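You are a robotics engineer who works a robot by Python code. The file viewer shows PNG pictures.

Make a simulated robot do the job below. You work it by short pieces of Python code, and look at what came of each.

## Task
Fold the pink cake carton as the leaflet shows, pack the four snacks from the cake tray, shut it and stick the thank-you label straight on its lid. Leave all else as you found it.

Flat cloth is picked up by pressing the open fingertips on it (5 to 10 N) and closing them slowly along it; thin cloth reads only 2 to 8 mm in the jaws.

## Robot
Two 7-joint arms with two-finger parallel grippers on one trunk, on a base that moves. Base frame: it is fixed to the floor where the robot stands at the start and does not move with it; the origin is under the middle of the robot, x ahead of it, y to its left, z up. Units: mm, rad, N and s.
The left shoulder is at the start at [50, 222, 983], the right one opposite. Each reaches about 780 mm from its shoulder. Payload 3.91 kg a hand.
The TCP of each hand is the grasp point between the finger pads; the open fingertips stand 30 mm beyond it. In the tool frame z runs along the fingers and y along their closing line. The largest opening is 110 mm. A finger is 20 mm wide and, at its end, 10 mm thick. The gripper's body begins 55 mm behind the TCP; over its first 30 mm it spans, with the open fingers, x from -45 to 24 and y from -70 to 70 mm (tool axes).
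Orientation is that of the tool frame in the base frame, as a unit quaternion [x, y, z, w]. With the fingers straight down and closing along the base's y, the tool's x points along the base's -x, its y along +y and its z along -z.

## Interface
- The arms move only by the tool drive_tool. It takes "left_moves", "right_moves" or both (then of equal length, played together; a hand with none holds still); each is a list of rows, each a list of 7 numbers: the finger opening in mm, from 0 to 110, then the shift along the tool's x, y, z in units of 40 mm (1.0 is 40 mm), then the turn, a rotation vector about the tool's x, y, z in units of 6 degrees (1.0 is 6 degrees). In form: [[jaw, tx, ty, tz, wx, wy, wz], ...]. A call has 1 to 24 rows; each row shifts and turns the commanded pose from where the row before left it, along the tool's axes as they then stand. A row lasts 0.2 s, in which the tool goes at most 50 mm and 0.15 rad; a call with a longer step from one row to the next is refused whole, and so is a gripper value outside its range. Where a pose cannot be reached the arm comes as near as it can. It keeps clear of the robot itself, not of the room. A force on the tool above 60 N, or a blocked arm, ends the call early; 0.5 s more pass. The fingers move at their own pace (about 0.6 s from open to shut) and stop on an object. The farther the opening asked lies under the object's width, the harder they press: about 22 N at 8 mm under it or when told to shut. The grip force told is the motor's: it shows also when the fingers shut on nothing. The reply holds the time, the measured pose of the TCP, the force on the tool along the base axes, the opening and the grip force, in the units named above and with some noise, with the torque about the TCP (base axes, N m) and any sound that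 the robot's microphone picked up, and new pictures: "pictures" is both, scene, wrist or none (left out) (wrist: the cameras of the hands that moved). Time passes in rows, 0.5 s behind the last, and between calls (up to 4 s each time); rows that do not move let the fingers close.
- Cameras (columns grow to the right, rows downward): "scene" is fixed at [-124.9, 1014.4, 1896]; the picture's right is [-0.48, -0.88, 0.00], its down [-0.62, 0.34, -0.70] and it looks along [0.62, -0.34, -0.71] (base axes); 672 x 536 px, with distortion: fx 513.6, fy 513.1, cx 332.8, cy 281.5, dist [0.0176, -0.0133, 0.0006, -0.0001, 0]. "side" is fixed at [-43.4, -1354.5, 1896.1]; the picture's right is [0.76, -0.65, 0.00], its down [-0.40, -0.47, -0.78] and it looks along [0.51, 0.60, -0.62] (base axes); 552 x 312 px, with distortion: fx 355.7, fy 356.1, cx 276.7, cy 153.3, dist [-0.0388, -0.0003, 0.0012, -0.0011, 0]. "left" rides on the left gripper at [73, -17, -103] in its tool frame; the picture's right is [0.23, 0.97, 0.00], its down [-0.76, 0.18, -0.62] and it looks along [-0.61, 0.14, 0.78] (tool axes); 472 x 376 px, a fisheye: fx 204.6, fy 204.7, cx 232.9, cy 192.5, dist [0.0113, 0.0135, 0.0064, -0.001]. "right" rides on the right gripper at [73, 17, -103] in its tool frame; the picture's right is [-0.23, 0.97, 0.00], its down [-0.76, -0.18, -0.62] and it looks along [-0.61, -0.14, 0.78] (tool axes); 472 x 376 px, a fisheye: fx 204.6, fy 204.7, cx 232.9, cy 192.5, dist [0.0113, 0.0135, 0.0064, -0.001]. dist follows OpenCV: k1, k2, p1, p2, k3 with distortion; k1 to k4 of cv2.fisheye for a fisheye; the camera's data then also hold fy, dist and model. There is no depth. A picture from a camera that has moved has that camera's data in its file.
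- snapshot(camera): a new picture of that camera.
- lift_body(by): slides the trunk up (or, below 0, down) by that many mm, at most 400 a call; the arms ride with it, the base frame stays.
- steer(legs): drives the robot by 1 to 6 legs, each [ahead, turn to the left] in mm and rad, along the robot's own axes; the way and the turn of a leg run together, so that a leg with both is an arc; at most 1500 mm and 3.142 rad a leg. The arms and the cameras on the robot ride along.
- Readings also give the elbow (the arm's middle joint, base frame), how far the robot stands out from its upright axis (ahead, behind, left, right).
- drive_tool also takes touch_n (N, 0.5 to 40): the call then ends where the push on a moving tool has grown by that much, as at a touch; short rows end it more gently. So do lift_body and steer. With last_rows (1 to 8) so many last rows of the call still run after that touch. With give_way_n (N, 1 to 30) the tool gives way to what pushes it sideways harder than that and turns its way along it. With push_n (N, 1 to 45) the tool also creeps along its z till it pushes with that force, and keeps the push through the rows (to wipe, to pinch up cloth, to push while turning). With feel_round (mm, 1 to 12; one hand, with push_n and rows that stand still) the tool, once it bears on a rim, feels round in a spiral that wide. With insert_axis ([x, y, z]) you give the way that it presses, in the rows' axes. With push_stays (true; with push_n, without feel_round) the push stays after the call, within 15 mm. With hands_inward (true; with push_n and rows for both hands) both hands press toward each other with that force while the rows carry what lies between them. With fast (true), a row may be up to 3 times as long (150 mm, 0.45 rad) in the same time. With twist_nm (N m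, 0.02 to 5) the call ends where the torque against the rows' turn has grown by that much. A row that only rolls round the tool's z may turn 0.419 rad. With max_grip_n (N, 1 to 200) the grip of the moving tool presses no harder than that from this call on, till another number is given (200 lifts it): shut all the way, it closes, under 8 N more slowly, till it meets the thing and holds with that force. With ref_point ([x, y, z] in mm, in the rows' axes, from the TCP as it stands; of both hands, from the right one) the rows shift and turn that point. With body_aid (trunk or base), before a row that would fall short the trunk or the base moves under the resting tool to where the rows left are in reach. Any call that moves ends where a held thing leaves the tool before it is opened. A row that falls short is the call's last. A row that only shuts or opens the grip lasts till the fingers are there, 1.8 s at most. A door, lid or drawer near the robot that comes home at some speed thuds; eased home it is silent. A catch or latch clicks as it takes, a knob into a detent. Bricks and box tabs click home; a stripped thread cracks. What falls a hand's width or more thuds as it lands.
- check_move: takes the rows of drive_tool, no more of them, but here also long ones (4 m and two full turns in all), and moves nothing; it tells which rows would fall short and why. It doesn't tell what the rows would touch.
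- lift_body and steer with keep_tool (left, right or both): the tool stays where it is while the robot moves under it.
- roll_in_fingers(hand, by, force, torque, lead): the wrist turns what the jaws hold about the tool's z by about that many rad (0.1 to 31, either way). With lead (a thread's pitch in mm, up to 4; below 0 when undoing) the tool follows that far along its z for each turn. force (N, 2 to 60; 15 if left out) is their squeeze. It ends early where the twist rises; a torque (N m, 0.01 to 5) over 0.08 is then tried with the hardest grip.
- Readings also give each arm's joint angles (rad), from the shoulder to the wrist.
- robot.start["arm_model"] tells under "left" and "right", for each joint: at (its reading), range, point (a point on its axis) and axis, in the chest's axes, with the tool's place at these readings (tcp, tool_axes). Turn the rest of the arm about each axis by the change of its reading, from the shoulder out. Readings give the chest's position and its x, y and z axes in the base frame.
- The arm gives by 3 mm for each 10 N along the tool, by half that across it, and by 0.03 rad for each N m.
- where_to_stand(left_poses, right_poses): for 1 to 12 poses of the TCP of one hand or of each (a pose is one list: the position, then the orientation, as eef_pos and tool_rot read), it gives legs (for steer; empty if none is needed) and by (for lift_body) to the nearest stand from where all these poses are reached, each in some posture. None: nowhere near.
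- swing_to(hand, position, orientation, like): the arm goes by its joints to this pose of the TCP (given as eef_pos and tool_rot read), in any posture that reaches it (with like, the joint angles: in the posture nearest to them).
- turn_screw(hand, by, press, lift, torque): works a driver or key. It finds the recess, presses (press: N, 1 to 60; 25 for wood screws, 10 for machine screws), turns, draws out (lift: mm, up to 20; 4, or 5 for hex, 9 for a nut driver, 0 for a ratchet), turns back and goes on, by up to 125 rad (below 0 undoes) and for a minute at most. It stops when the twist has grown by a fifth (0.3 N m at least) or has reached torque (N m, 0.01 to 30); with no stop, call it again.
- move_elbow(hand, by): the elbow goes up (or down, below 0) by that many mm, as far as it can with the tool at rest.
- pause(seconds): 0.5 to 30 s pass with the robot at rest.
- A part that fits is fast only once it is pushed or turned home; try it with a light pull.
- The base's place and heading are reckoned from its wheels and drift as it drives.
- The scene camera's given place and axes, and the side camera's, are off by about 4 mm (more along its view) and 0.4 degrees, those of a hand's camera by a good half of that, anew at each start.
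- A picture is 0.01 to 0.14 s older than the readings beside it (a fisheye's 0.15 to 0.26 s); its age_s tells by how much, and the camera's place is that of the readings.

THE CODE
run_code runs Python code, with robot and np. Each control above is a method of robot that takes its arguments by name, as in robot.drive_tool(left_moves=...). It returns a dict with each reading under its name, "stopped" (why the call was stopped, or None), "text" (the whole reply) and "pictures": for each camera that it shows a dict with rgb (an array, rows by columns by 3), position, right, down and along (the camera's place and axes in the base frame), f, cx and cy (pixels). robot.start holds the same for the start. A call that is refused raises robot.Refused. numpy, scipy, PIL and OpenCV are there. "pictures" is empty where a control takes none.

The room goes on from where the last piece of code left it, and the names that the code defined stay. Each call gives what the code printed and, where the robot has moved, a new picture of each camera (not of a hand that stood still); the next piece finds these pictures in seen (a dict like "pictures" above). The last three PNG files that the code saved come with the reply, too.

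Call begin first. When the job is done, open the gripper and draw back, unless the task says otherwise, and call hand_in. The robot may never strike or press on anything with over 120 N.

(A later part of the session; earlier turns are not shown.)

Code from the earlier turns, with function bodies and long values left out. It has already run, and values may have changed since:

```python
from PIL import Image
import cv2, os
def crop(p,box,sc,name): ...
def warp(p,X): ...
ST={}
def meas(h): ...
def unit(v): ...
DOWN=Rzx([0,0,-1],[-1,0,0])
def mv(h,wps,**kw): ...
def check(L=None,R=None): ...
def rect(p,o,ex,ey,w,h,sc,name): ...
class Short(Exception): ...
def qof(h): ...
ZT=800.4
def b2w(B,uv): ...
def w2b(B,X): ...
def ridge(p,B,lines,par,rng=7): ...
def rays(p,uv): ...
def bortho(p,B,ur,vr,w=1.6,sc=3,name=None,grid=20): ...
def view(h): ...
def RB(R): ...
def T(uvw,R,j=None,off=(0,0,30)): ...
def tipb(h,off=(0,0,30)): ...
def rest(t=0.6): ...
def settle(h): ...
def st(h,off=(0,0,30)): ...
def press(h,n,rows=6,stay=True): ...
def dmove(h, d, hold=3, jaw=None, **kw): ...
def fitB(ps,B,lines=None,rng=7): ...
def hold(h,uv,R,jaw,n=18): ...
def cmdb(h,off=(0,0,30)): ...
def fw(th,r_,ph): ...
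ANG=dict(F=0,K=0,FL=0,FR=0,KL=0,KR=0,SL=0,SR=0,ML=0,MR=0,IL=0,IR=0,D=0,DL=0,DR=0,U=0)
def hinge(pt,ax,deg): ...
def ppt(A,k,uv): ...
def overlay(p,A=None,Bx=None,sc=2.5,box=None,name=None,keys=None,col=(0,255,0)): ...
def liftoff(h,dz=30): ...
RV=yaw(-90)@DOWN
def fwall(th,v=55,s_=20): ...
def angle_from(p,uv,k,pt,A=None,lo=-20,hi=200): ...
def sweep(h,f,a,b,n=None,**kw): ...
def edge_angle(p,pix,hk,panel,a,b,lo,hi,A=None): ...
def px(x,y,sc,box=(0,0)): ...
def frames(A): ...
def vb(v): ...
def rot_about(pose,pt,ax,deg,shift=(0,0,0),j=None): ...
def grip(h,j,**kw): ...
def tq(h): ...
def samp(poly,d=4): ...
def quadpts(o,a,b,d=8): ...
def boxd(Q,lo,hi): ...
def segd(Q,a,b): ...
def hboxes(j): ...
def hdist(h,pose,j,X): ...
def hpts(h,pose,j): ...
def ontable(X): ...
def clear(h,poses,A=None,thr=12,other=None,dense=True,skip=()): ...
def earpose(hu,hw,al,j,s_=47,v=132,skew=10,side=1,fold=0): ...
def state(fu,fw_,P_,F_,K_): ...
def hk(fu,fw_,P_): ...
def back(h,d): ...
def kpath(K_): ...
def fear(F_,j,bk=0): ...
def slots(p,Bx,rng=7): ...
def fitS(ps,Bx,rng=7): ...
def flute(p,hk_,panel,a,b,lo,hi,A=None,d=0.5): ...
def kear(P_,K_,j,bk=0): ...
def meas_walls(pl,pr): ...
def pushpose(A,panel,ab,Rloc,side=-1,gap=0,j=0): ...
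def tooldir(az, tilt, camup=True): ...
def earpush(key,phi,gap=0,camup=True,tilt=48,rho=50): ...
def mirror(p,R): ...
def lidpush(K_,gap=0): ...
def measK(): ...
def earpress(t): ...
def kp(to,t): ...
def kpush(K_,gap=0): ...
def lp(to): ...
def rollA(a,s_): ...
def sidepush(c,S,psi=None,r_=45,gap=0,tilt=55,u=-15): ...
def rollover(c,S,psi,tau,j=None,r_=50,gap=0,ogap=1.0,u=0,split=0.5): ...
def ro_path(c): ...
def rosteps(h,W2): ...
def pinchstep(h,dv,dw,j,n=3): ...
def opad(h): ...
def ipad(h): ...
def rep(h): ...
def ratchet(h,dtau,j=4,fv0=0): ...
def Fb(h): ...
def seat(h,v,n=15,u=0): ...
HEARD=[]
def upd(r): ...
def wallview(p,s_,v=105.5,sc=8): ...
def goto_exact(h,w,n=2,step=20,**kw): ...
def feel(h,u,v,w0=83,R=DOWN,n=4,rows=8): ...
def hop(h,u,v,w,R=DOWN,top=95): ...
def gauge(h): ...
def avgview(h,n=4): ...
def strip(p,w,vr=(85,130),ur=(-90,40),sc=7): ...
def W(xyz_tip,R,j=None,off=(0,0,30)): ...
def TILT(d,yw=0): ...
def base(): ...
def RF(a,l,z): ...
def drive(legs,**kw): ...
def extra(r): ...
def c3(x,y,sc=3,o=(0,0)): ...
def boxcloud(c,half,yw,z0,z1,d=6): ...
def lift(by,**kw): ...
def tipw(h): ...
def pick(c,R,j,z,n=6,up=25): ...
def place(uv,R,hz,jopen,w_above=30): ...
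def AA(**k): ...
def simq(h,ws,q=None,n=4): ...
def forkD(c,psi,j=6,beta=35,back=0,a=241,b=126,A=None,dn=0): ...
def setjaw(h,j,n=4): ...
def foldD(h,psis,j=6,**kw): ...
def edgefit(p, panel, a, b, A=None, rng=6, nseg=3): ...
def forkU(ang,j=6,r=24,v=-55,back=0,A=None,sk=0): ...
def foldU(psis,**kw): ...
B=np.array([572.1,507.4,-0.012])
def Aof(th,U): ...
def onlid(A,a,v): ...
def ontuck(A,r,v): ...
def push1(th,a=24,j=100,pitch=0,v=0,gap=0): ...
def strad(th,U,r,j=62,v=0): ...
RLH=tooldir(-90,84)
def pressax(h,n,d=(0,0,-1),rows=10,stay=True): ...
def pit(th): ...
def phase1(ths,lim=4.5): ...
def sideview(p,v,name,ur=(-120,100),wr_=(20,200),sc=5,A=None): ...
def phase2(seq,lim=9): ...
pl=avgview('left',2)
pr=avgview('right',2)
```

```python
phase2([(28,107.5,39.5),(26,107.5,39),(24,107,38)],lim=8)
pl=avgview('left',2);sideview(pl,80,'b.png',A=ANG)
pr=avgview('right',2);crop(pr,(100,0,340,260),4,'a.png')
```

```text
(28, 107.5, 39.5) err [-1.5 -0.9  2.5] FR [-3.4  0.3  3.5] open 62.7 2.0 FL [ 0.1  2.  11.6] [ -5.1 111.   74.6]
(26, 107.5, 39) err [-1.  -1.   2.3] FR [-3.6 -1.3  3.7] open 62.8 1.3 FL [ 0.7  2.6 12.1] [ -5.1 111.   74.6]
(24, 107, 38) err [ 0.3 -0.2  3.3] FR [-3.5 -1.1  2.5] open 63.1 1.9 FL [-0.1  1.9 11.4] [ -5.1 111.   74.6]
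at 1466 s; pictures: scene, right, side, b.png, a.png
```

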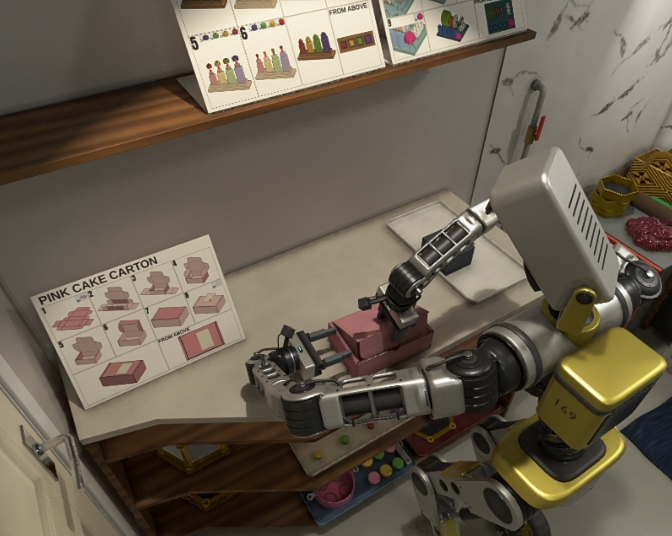

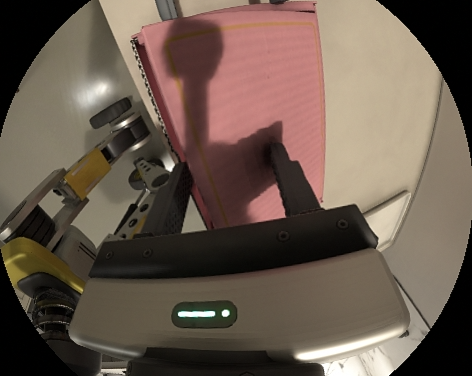

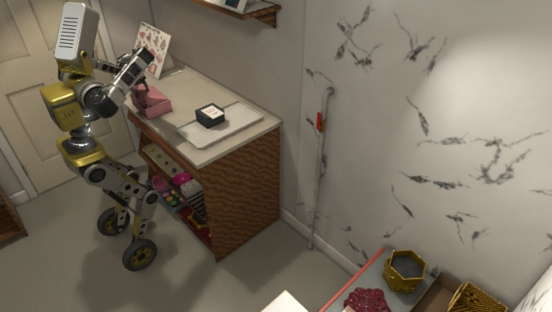

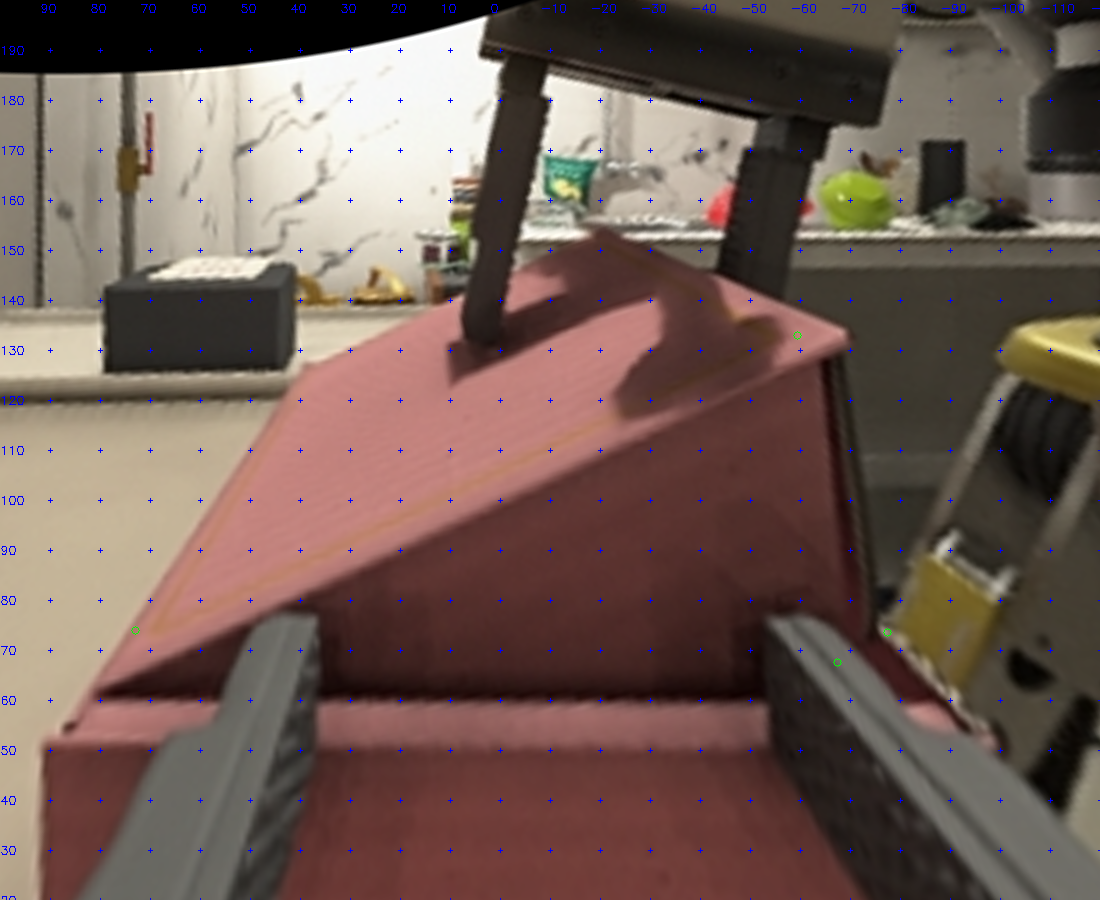

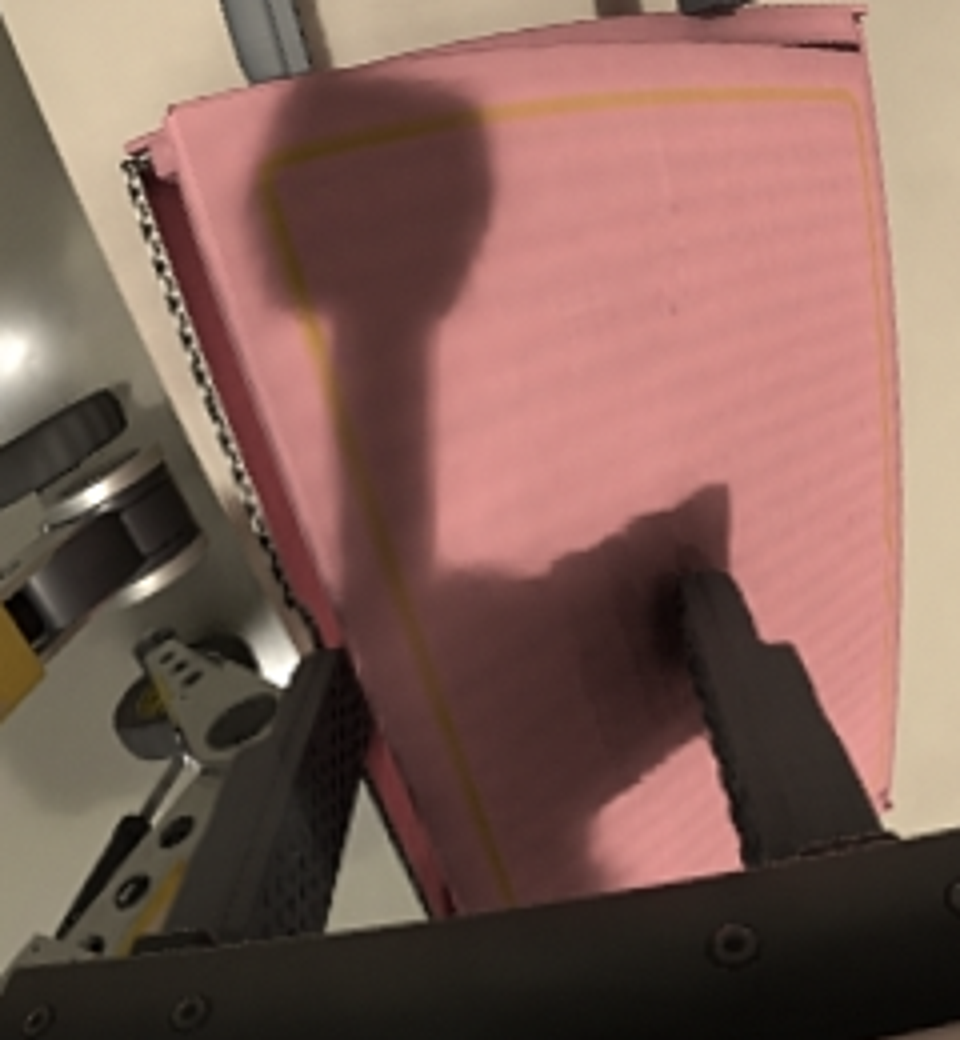

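```python
phase2([(22,105,37),(20,103,35),(18,100,33),(16,96,30)],lim=8)
w,a,pt=strad(16,96,30);print(a,pt)
pl=avgview('left',2);sideview(pl,97,'b.png',A=ANG)
pr=avgview('right',2);crop(pr,(100,0,340,260),4,'a.png')
```

```text
(22, 105, 37) err [0.9 0.1 2.4] FR [-1.   2.8  1.8] open 63.3 2.7 FL [-0.3  1.9 12.3] [ -5.  110.9  74.6]
(20, 103, 35) err [-0.1 -0.5  3.5] FR [ 0.6 -0.7  1.6] open 63.4 3.7 FL [-0.7  2.1 11.7] [ -5.1 111.   74.6]
(18, 100, 33) err [-0.1 -1.4  1.4] FR [ 1.8 -0.8  2.1] open 62.7 2.1 FL [-0.9  2.2 12.5] [ -5.  111.   74.5]
(16, 96, 30) err [ 0.1 -0.6  2.1] FR [1.6 0.4 1.7] open 62.4 0.9 FL [-0.6  2.2 12.3] [ -5.  111.   74.5]
56.499999999999815 13.474889410033693
at 1471 s; pictures: scene, right, side, b.png, a.png
```

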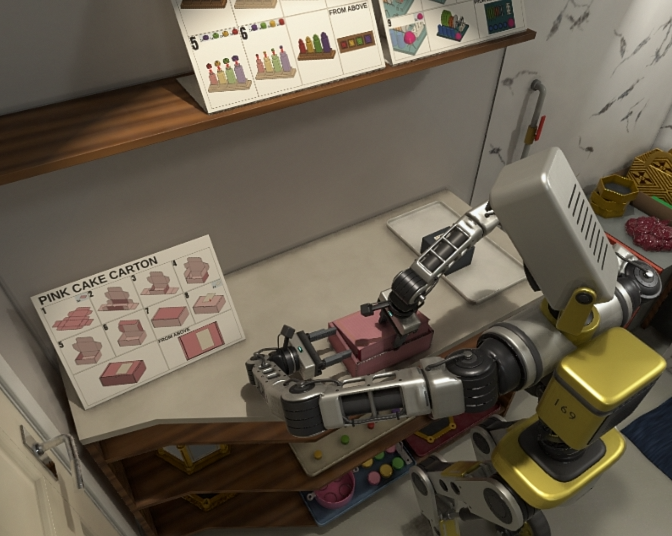

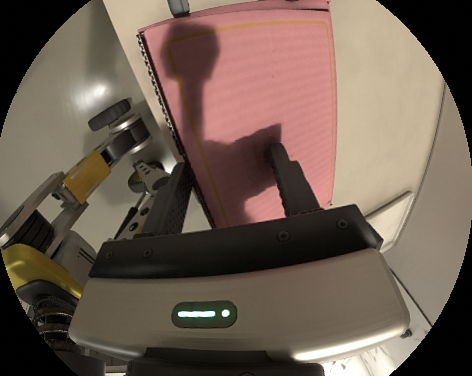

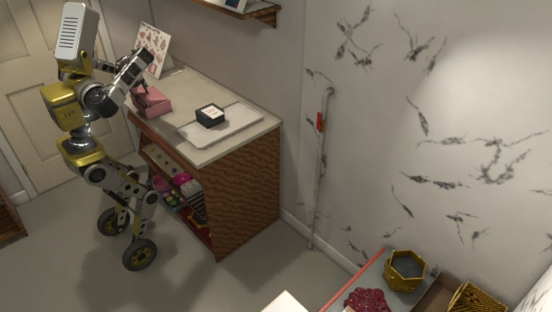

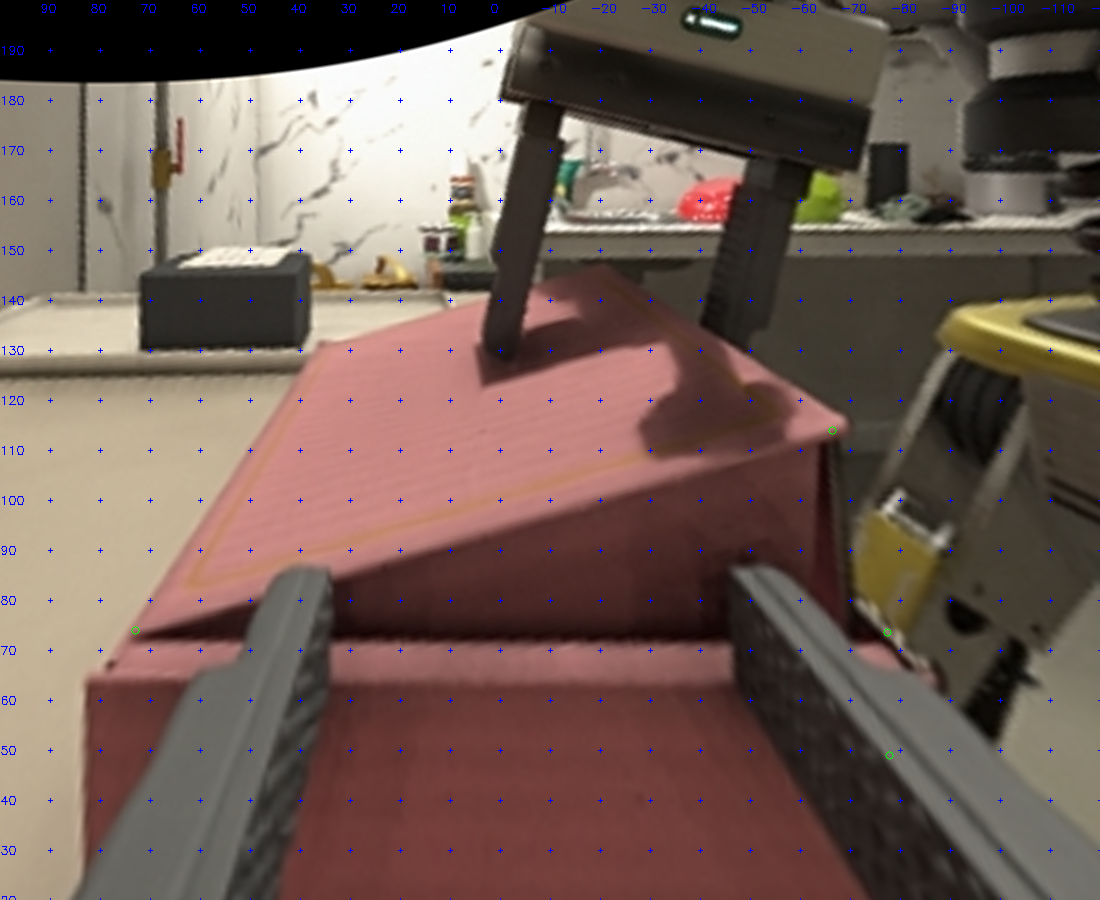

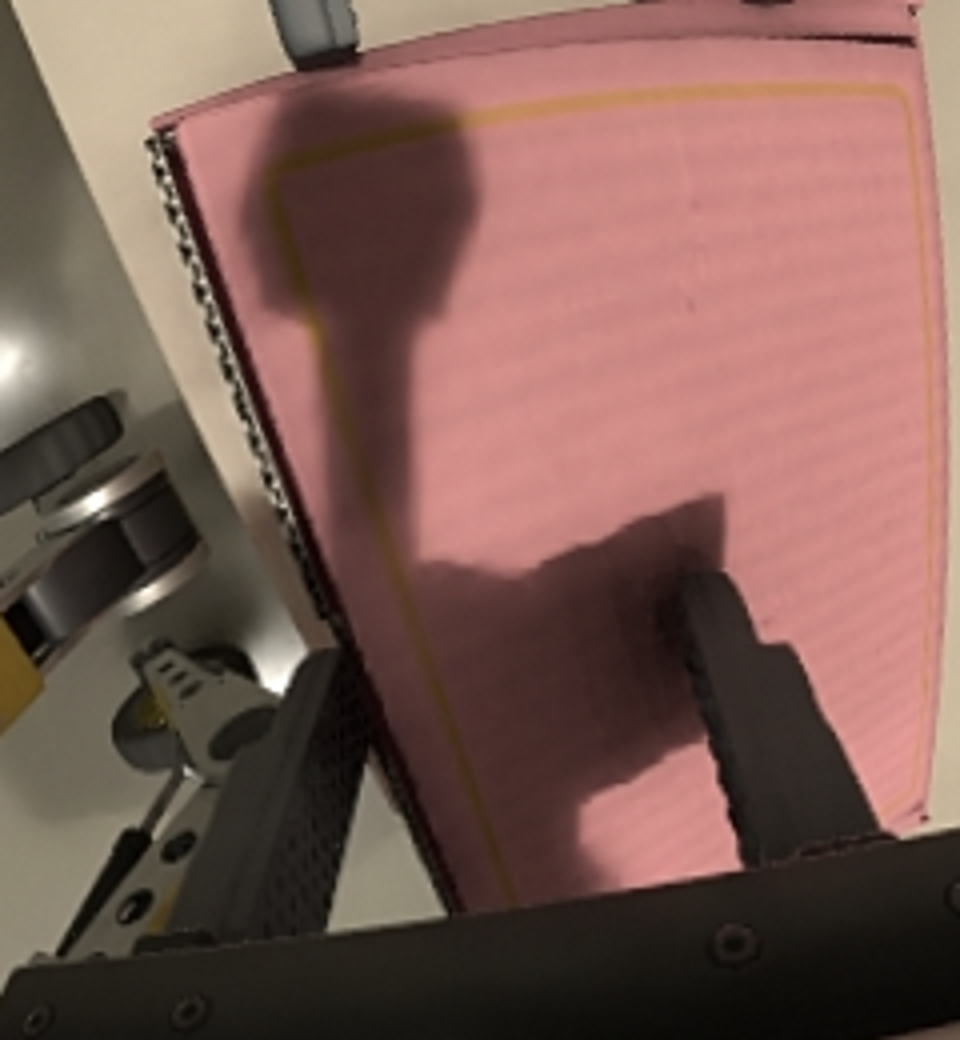

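```python
ANG['U']=96
def phase3(seq,lim=7):
    for th,a,pt in seq:
        w=push1(th,a=a,j=62,pitch=pt)
        r=mv('right',[w],step=3,ang=0.03,quiet=True,soft=True); rest(0.5)
        print(th,'finger',tipb('right',(0,31,30)),'FR',Fb('right'),'FL',Fb('left'),r['stopped'] or '')
        if np.linalg.norm(Fb('right'))>lim: print('limit'); break
phase3([(15,48,10),(14,36,6),(11,35,4),(8,35,2),(5,35,0),(3,35,0),(1.5,35,0),(0,35,0)])
ANG['D']=180-ANG['K'];ANG['U']=90
pl=avgview('left',2);sideview(pl,100,'b.png',A=ANG)
```

```text
15 finger [-20.8  -0.9 100.5] FR [ 1.  -0.8  2.1] FL [-0.3  2.2 12.1] 
14 finger [-32.2  -0.8 102.2] FR [ 0.2 -0.4  0.3] FL [-0.3  1.8 12.7] 
11 finger [-34.4  -1.   97.1] FR [ 1.1 -0.4  1.1] FL [-0.4  2.1 12.3] 
8 finger [-35.9  -0.9  91.9] FR [0.1 0.9 1.6] FL [-0.3  1.8 12.1] 
5 finger [-35.8  -0.   86.7] FR [0.3 0.8 1.1] FL [-0.7  2.6 12.2] 
3 finger [-36.8  -1.1  82.3] FR [-0.4 -0.   1.4] FL [-0.4  2.  12.3] 
1.5 finger [-36.   -1.   78.1] FR [0.6 0.4 1.5] FL [-0.6  2.1 12.5] 
0 finger [-36.9  -1.8  76.7] FR [0.7 0.4 1.1] FL [-0.6  1.9 12. ]
at 1482 s; pictures: scene, right, side, b.png
```

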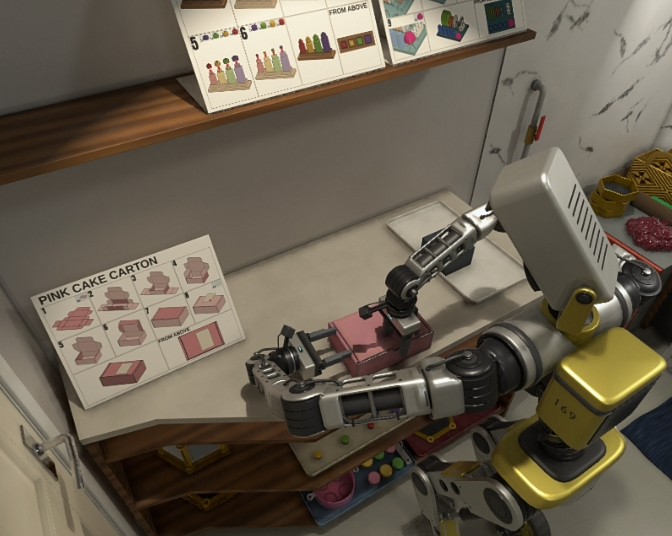

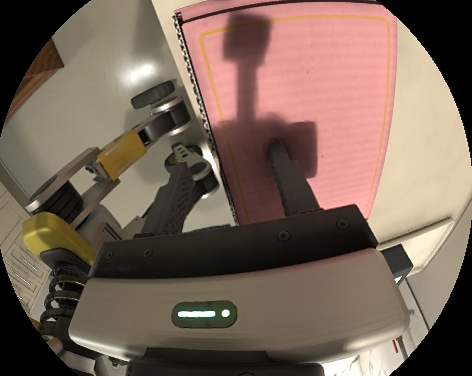

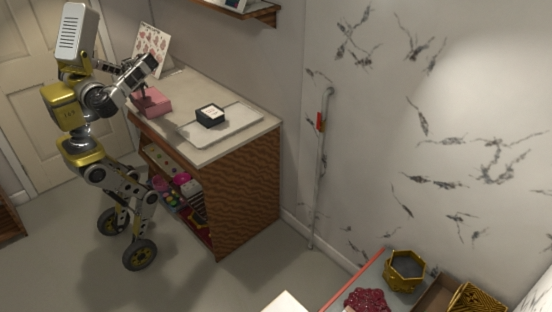

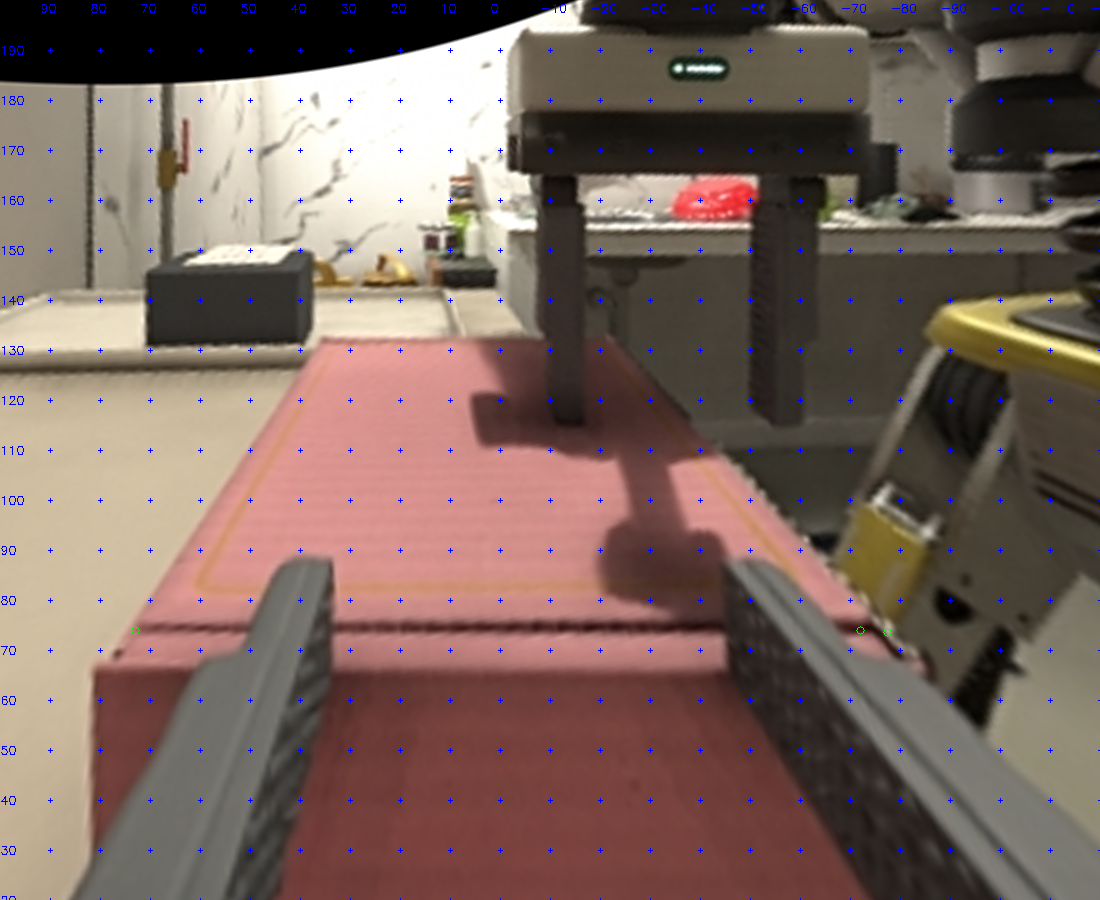

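```python
phase3([(-1,35,0),(-2,35,0),(-3,35,0),(-4,35,0),(-5,35,0)],lim=5)
pl=avgview('left',2);sideview(pl,100,'b.png',A=ANG); print(HEARD)
```

```text
-1 finger [-37.5  -1.7  75.1] FR [-0.6 -1.2  1.2] FL [-0.5  1.8 12. ] 
-2 finger [-36.8  -1.7  73.1] FR [0.7 0.4 1.3] FL [-0.7  1.8 12.1] 
-3 finger [-37.5  -1.9  72.3] FR [0.6 0.8 3.9] FL [-0.1  2.  12.1] 
-4 finger [-37.3  -1.8  72.2] FR [ 0.1 -0.2  9.1] FL [ 0.4  2.  11.8] 
limit
[(1010.9, 'heard: click, click')]
at 1487 s; pictures: scene, right, side, b.png
```

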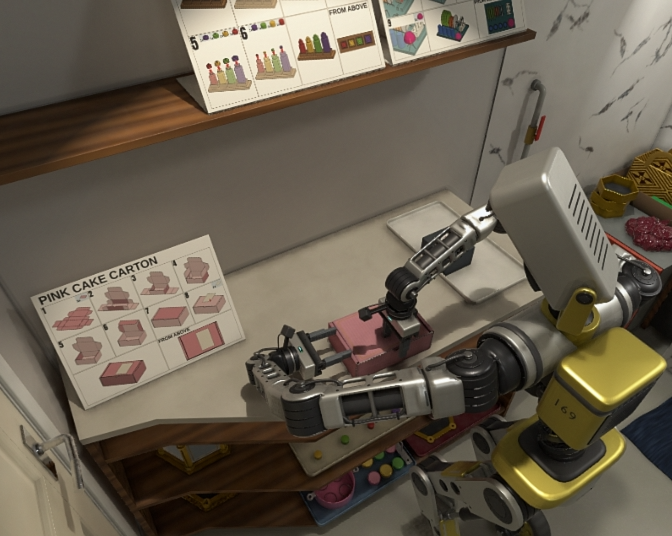

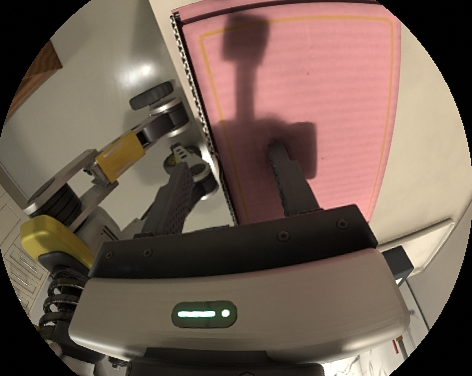

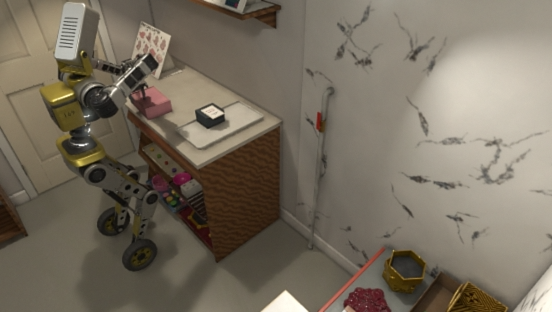

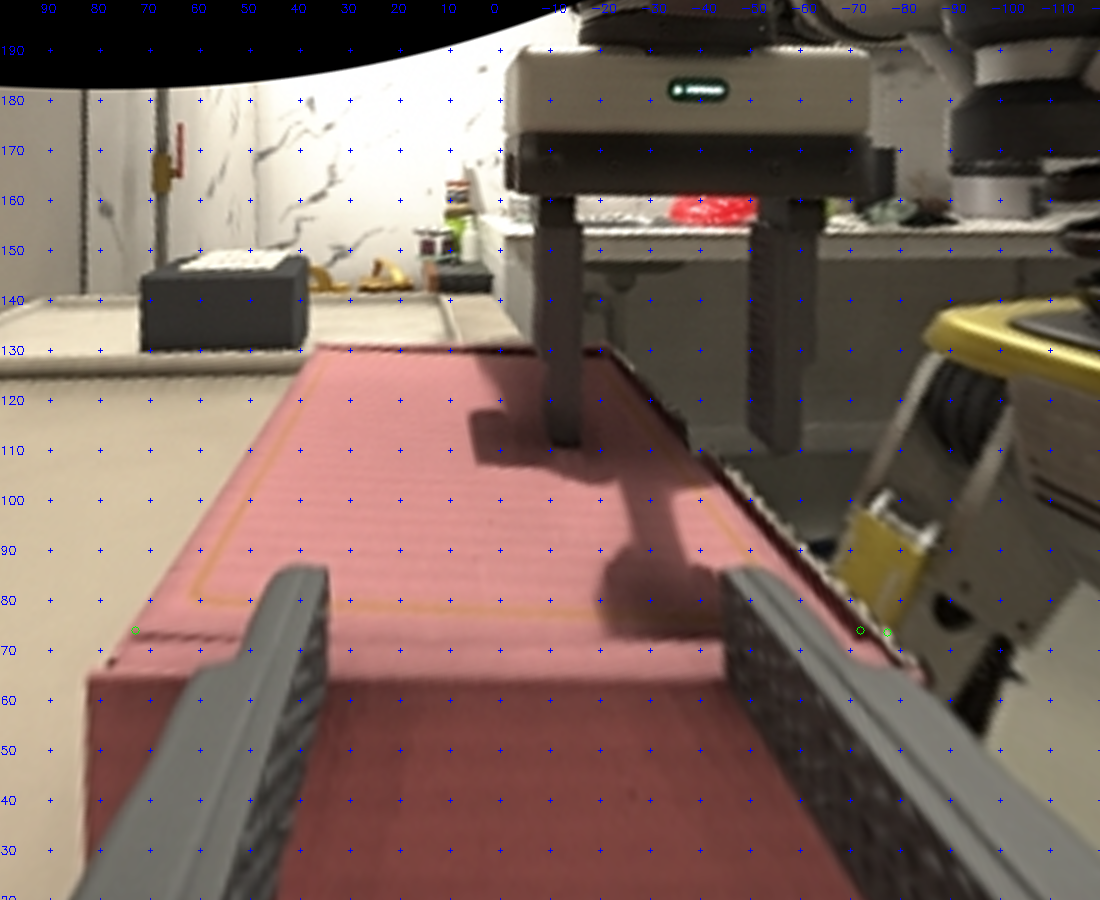

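```python
phase3([(-2,35,0),(0,35,0),(2,35,0),(4,35,0),(8,35,0),(14,35,0)],lim=10)
rest(2)
pl=avgview('left',2);sideview(pl,100,'b.png',A=ANG)
```

```text
-2 finger [-37.8  -2.   72.6] FR [ 0.4 -0.   0.4] FL [-0.7  2.2 12.2] 
0 finger [-37.7  -3.3  75.9] FR [-0.4  0.1  0.2] FL [-0.2  1.6 12. ] 
2 finger [-37.8  -0.3  80.2] FR [-0.5  0.2 -0.2] FL [-0.5  1.8 11.9] 
4 finger [-37.3  -2.1  84.1] FR [ 0.1 -0.1 -0.4] FL [-0.3  1.6 12.3] 
8 finger [-37.3  -1.8  90.7] FR [ 0.1 -0.3 -0.1] FL [-0.6  2.1 12. ] 
14 finger [-34.   -2.6 103. ] FR [0.1 0.3 0.4] FL [-0.7  1.4 12.2]
at 1497 s; pictures: scene, right, side, b.png
```

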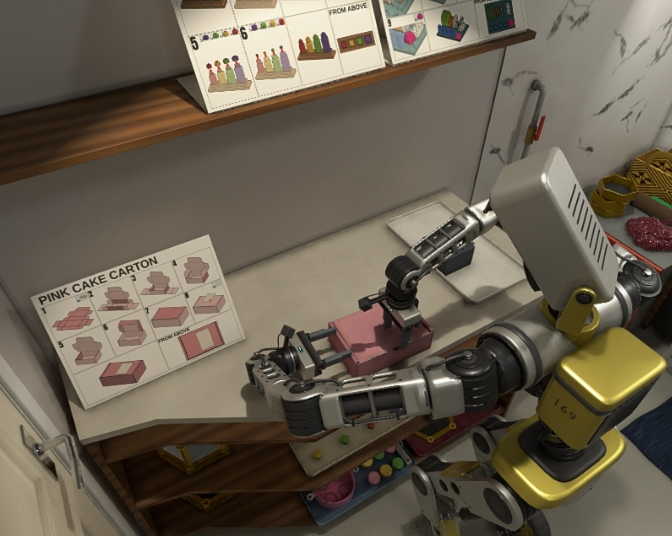

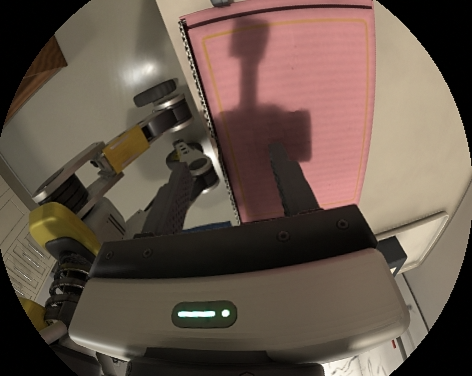

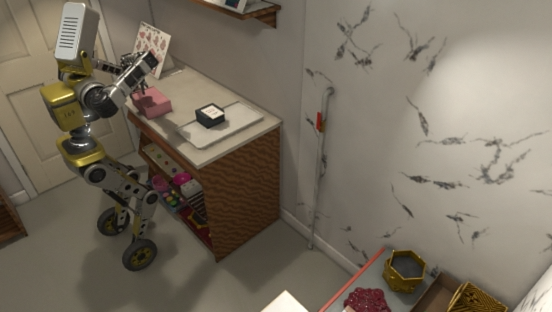

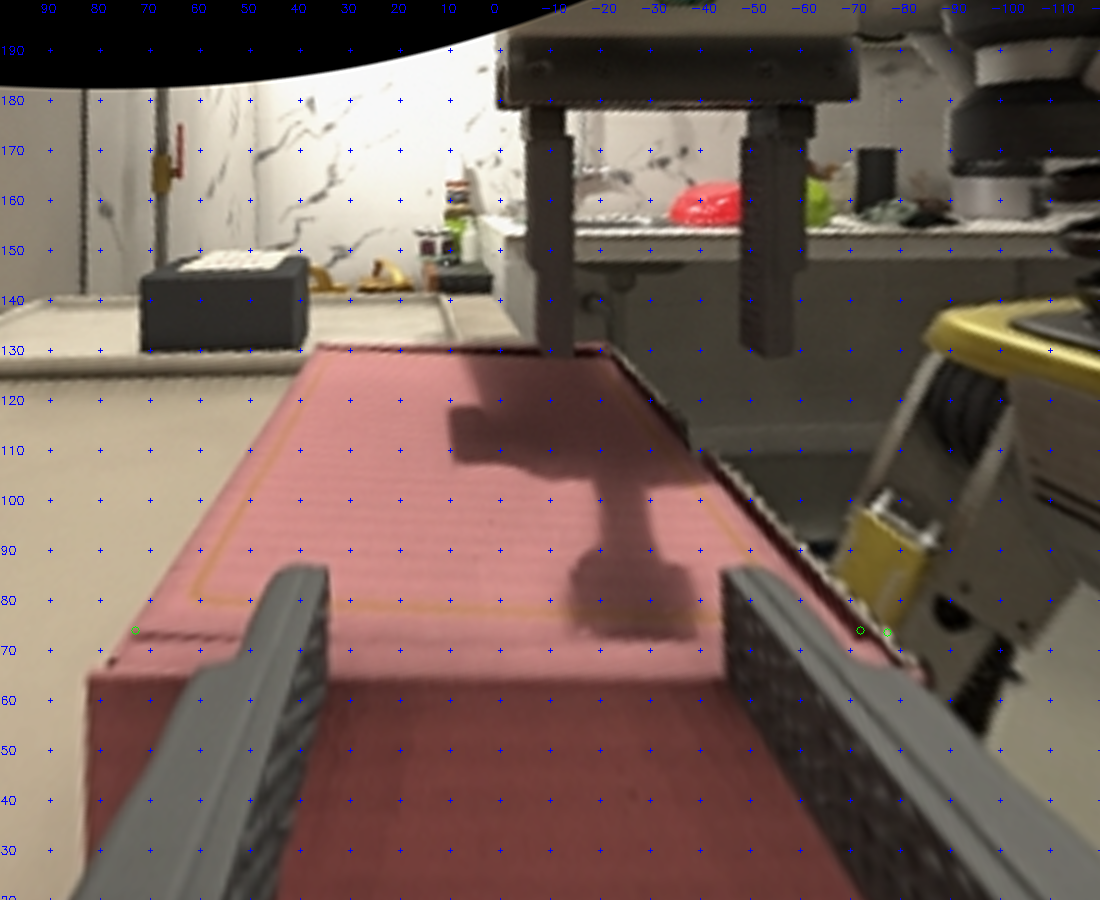

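```python
ANG['D']=180-ANG['K']+2.2;ANG['U']=88;ANG['DL']=ANG['DR']=88
mv('left',[T([-5,116,85],RLH,70,off=(-10,0,30)),T([-5,150,110],RLH,70,off=(-10,0,30))],quiet=True,step=8)
mv('right',[T([-30,0,130],RV,62),T([25,-17,130],DOWN,110)],quiet=True)
pr=avgview('right',3);bortho(pr,B,(-95,95),(-130,130),w=74,sc=5,name='a.png',grid=10)
Rl_=tooldir(0,80)
wl=[T([-20,230,180],tooldir(-60,70),70),W([700,905,945],Rl_,110)]
clear('left',wl,thr=40,other=True);check(wl,None)
```

```text
left clear: ok
every row is in reach
at 1503 s; pictures: scene, right, left, side, a.png
```

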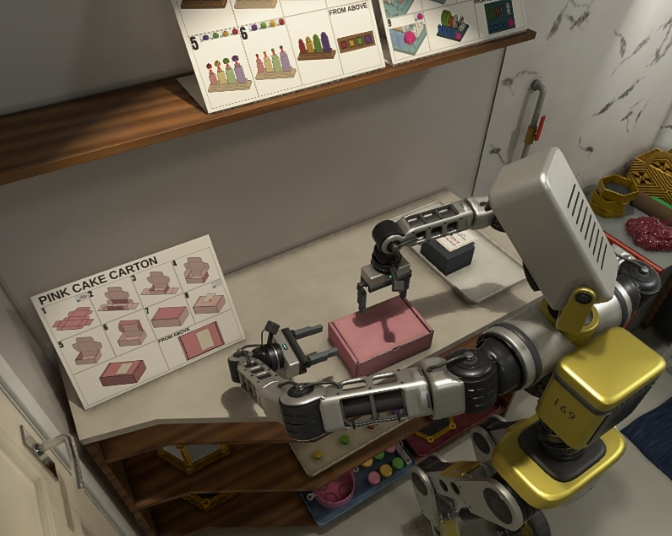

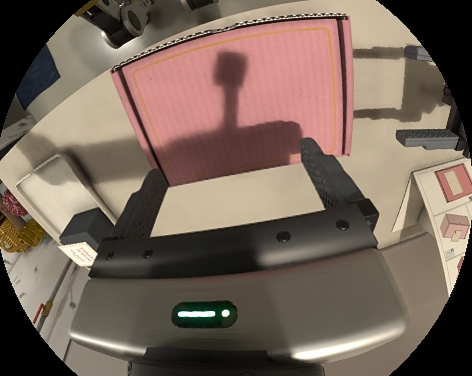

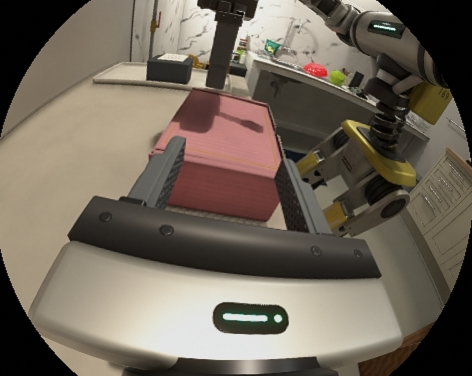

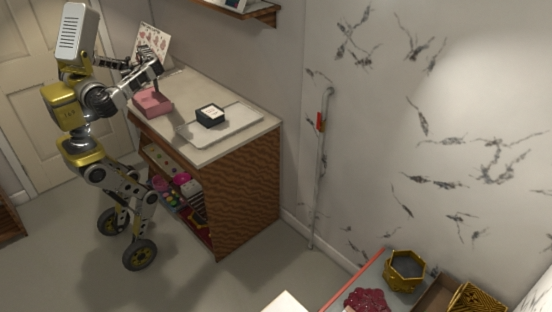

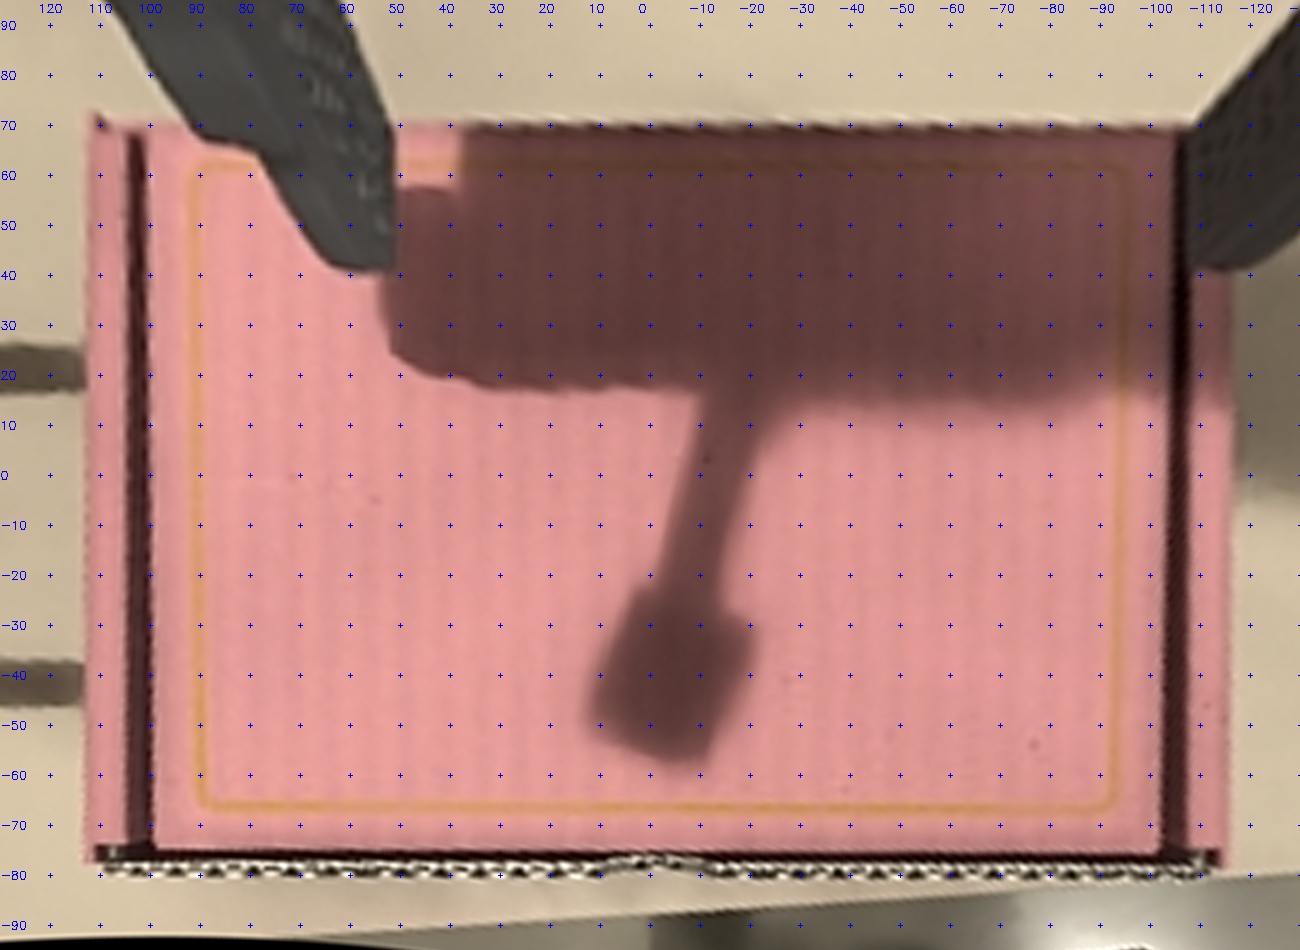

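```python
mv('left',wl,quiet=True); lf=avgview('left',4)
o_=np.array([756,814,ZT]);ex=unit(np.array([756-735,814-1234,0.]));up=unit(np.array([897-756,(897-756)*0.05,1067-ZT]))
im=rect(lf,o_-ex*240+up*215,ex,-up,250,220,5,'a.png'); crop(lf,(0,0,472,260),3,'b.png')
```

```text
at 1507 s; pictures: scene, left, side, a.png, b.png
```

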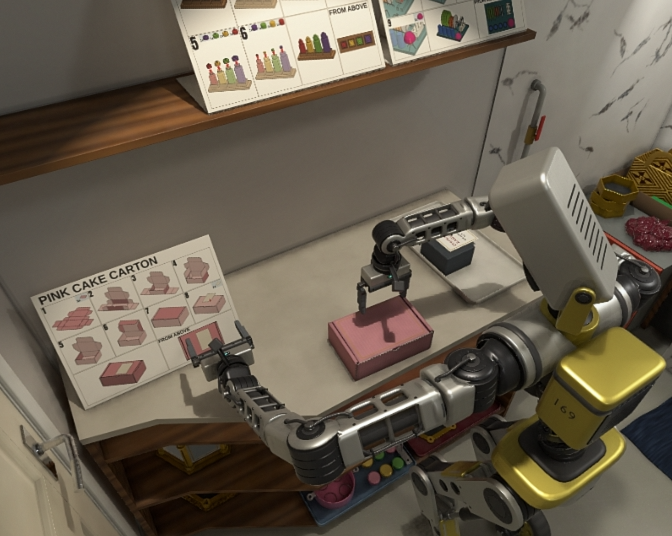

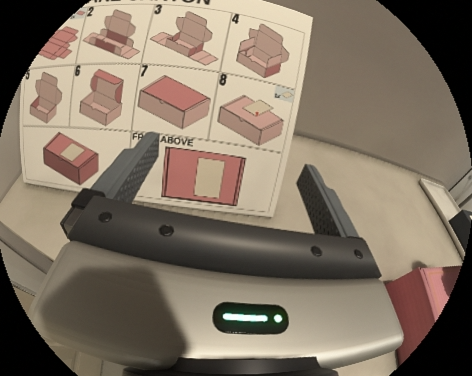

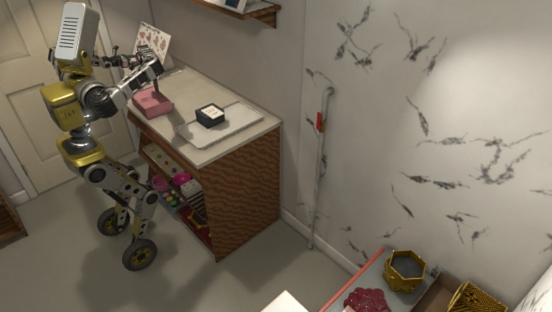

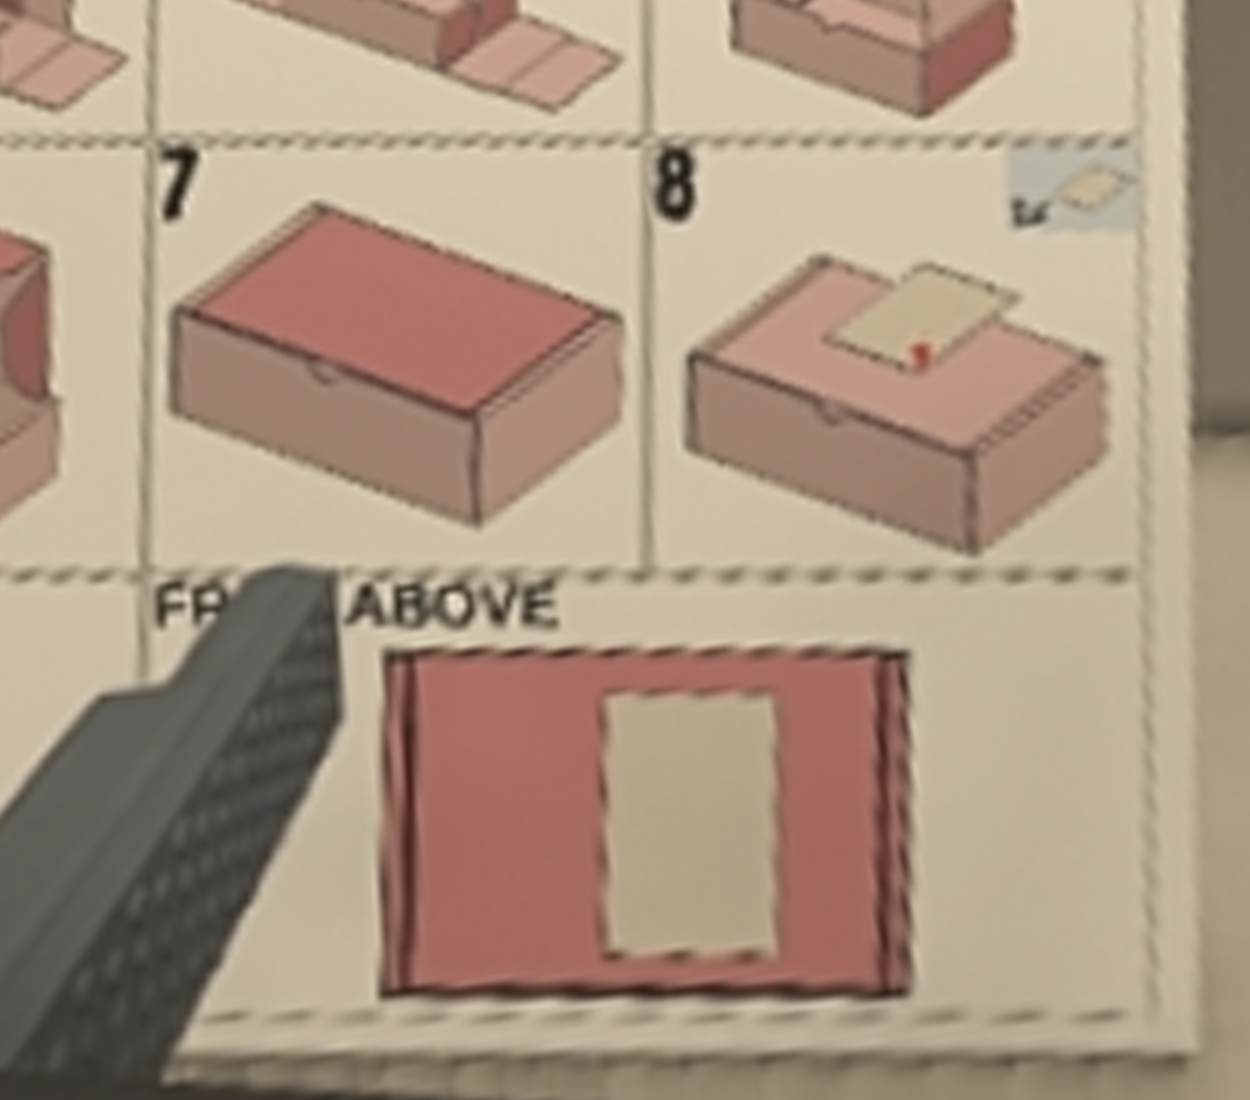

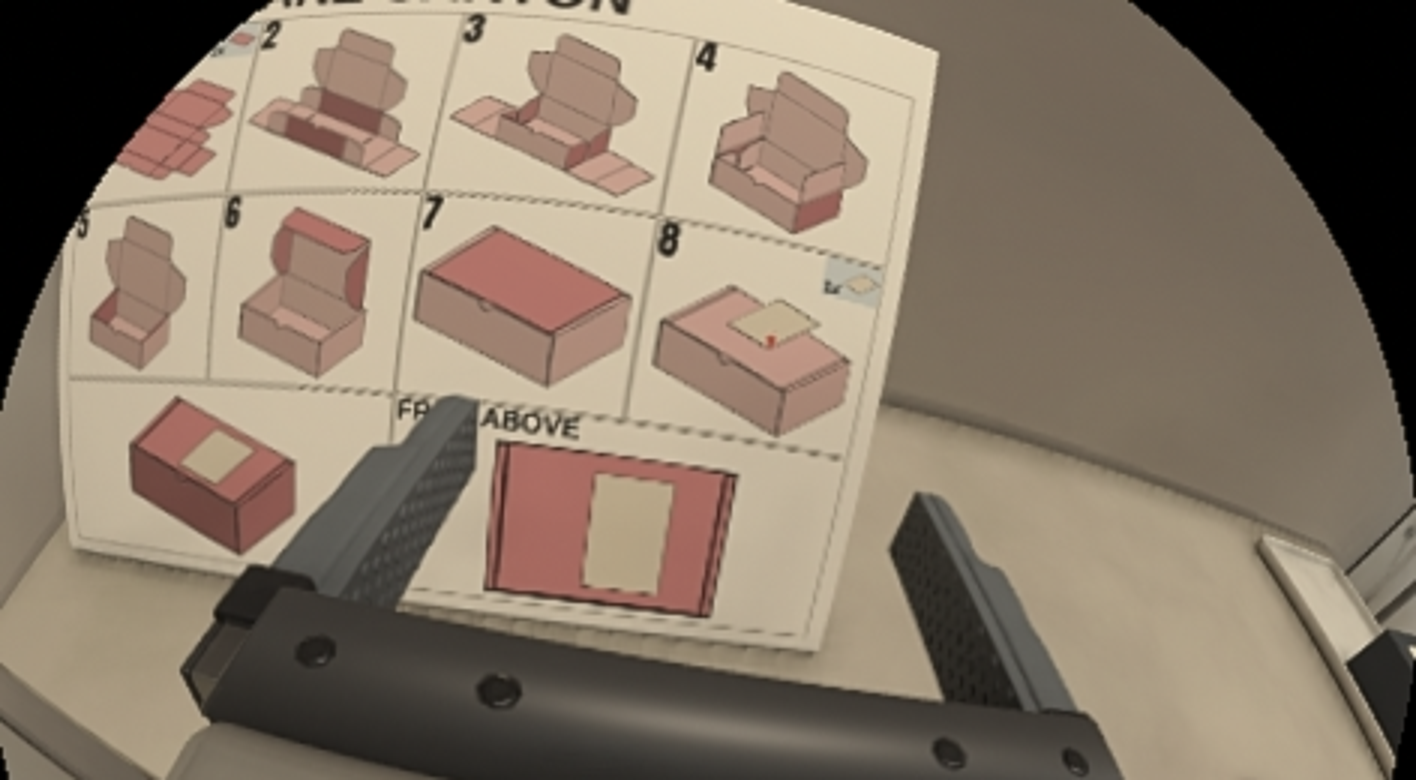

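```python
mv('left',[T([-20,230,190],tooldir(-50,50),30),T([-60,160,200],DOWN,30)],quiet=True)
mv('right',[T([0,-150,150],DOWN,110),W([680,150,ZT+150],DOWN,110)],quiet=True)
drive([[0,0.45]],keep_tool='right'); print(base().tolist(),tipb('left'))
L_=[]
for w in [W([800,90,ZT+115],DOWN,110),W([790,0,ZT+120],TILT(0,-30),110),W([765,30,ZT+110],TILT(0,-90),110)]:
    clear('right',[w],thr=20);mv('right',[w],quiet=True); L_.append(avgview('right',3))
for n,p in zip('abc',L_): crop(p,(100,0,472,260),4,n+'.png')
```

```text
[] None [187.9 334.8   0.5] [401.0, 293.0, 569.0, 579.0]
[187.9, 334.8, 0.512] [-235.7  266.6  194.2]
right clear: ok
right clear: ok
right clear: ok
at 1528 s; pictures: scene, right, left, side, a.png, b.png, c.png
```

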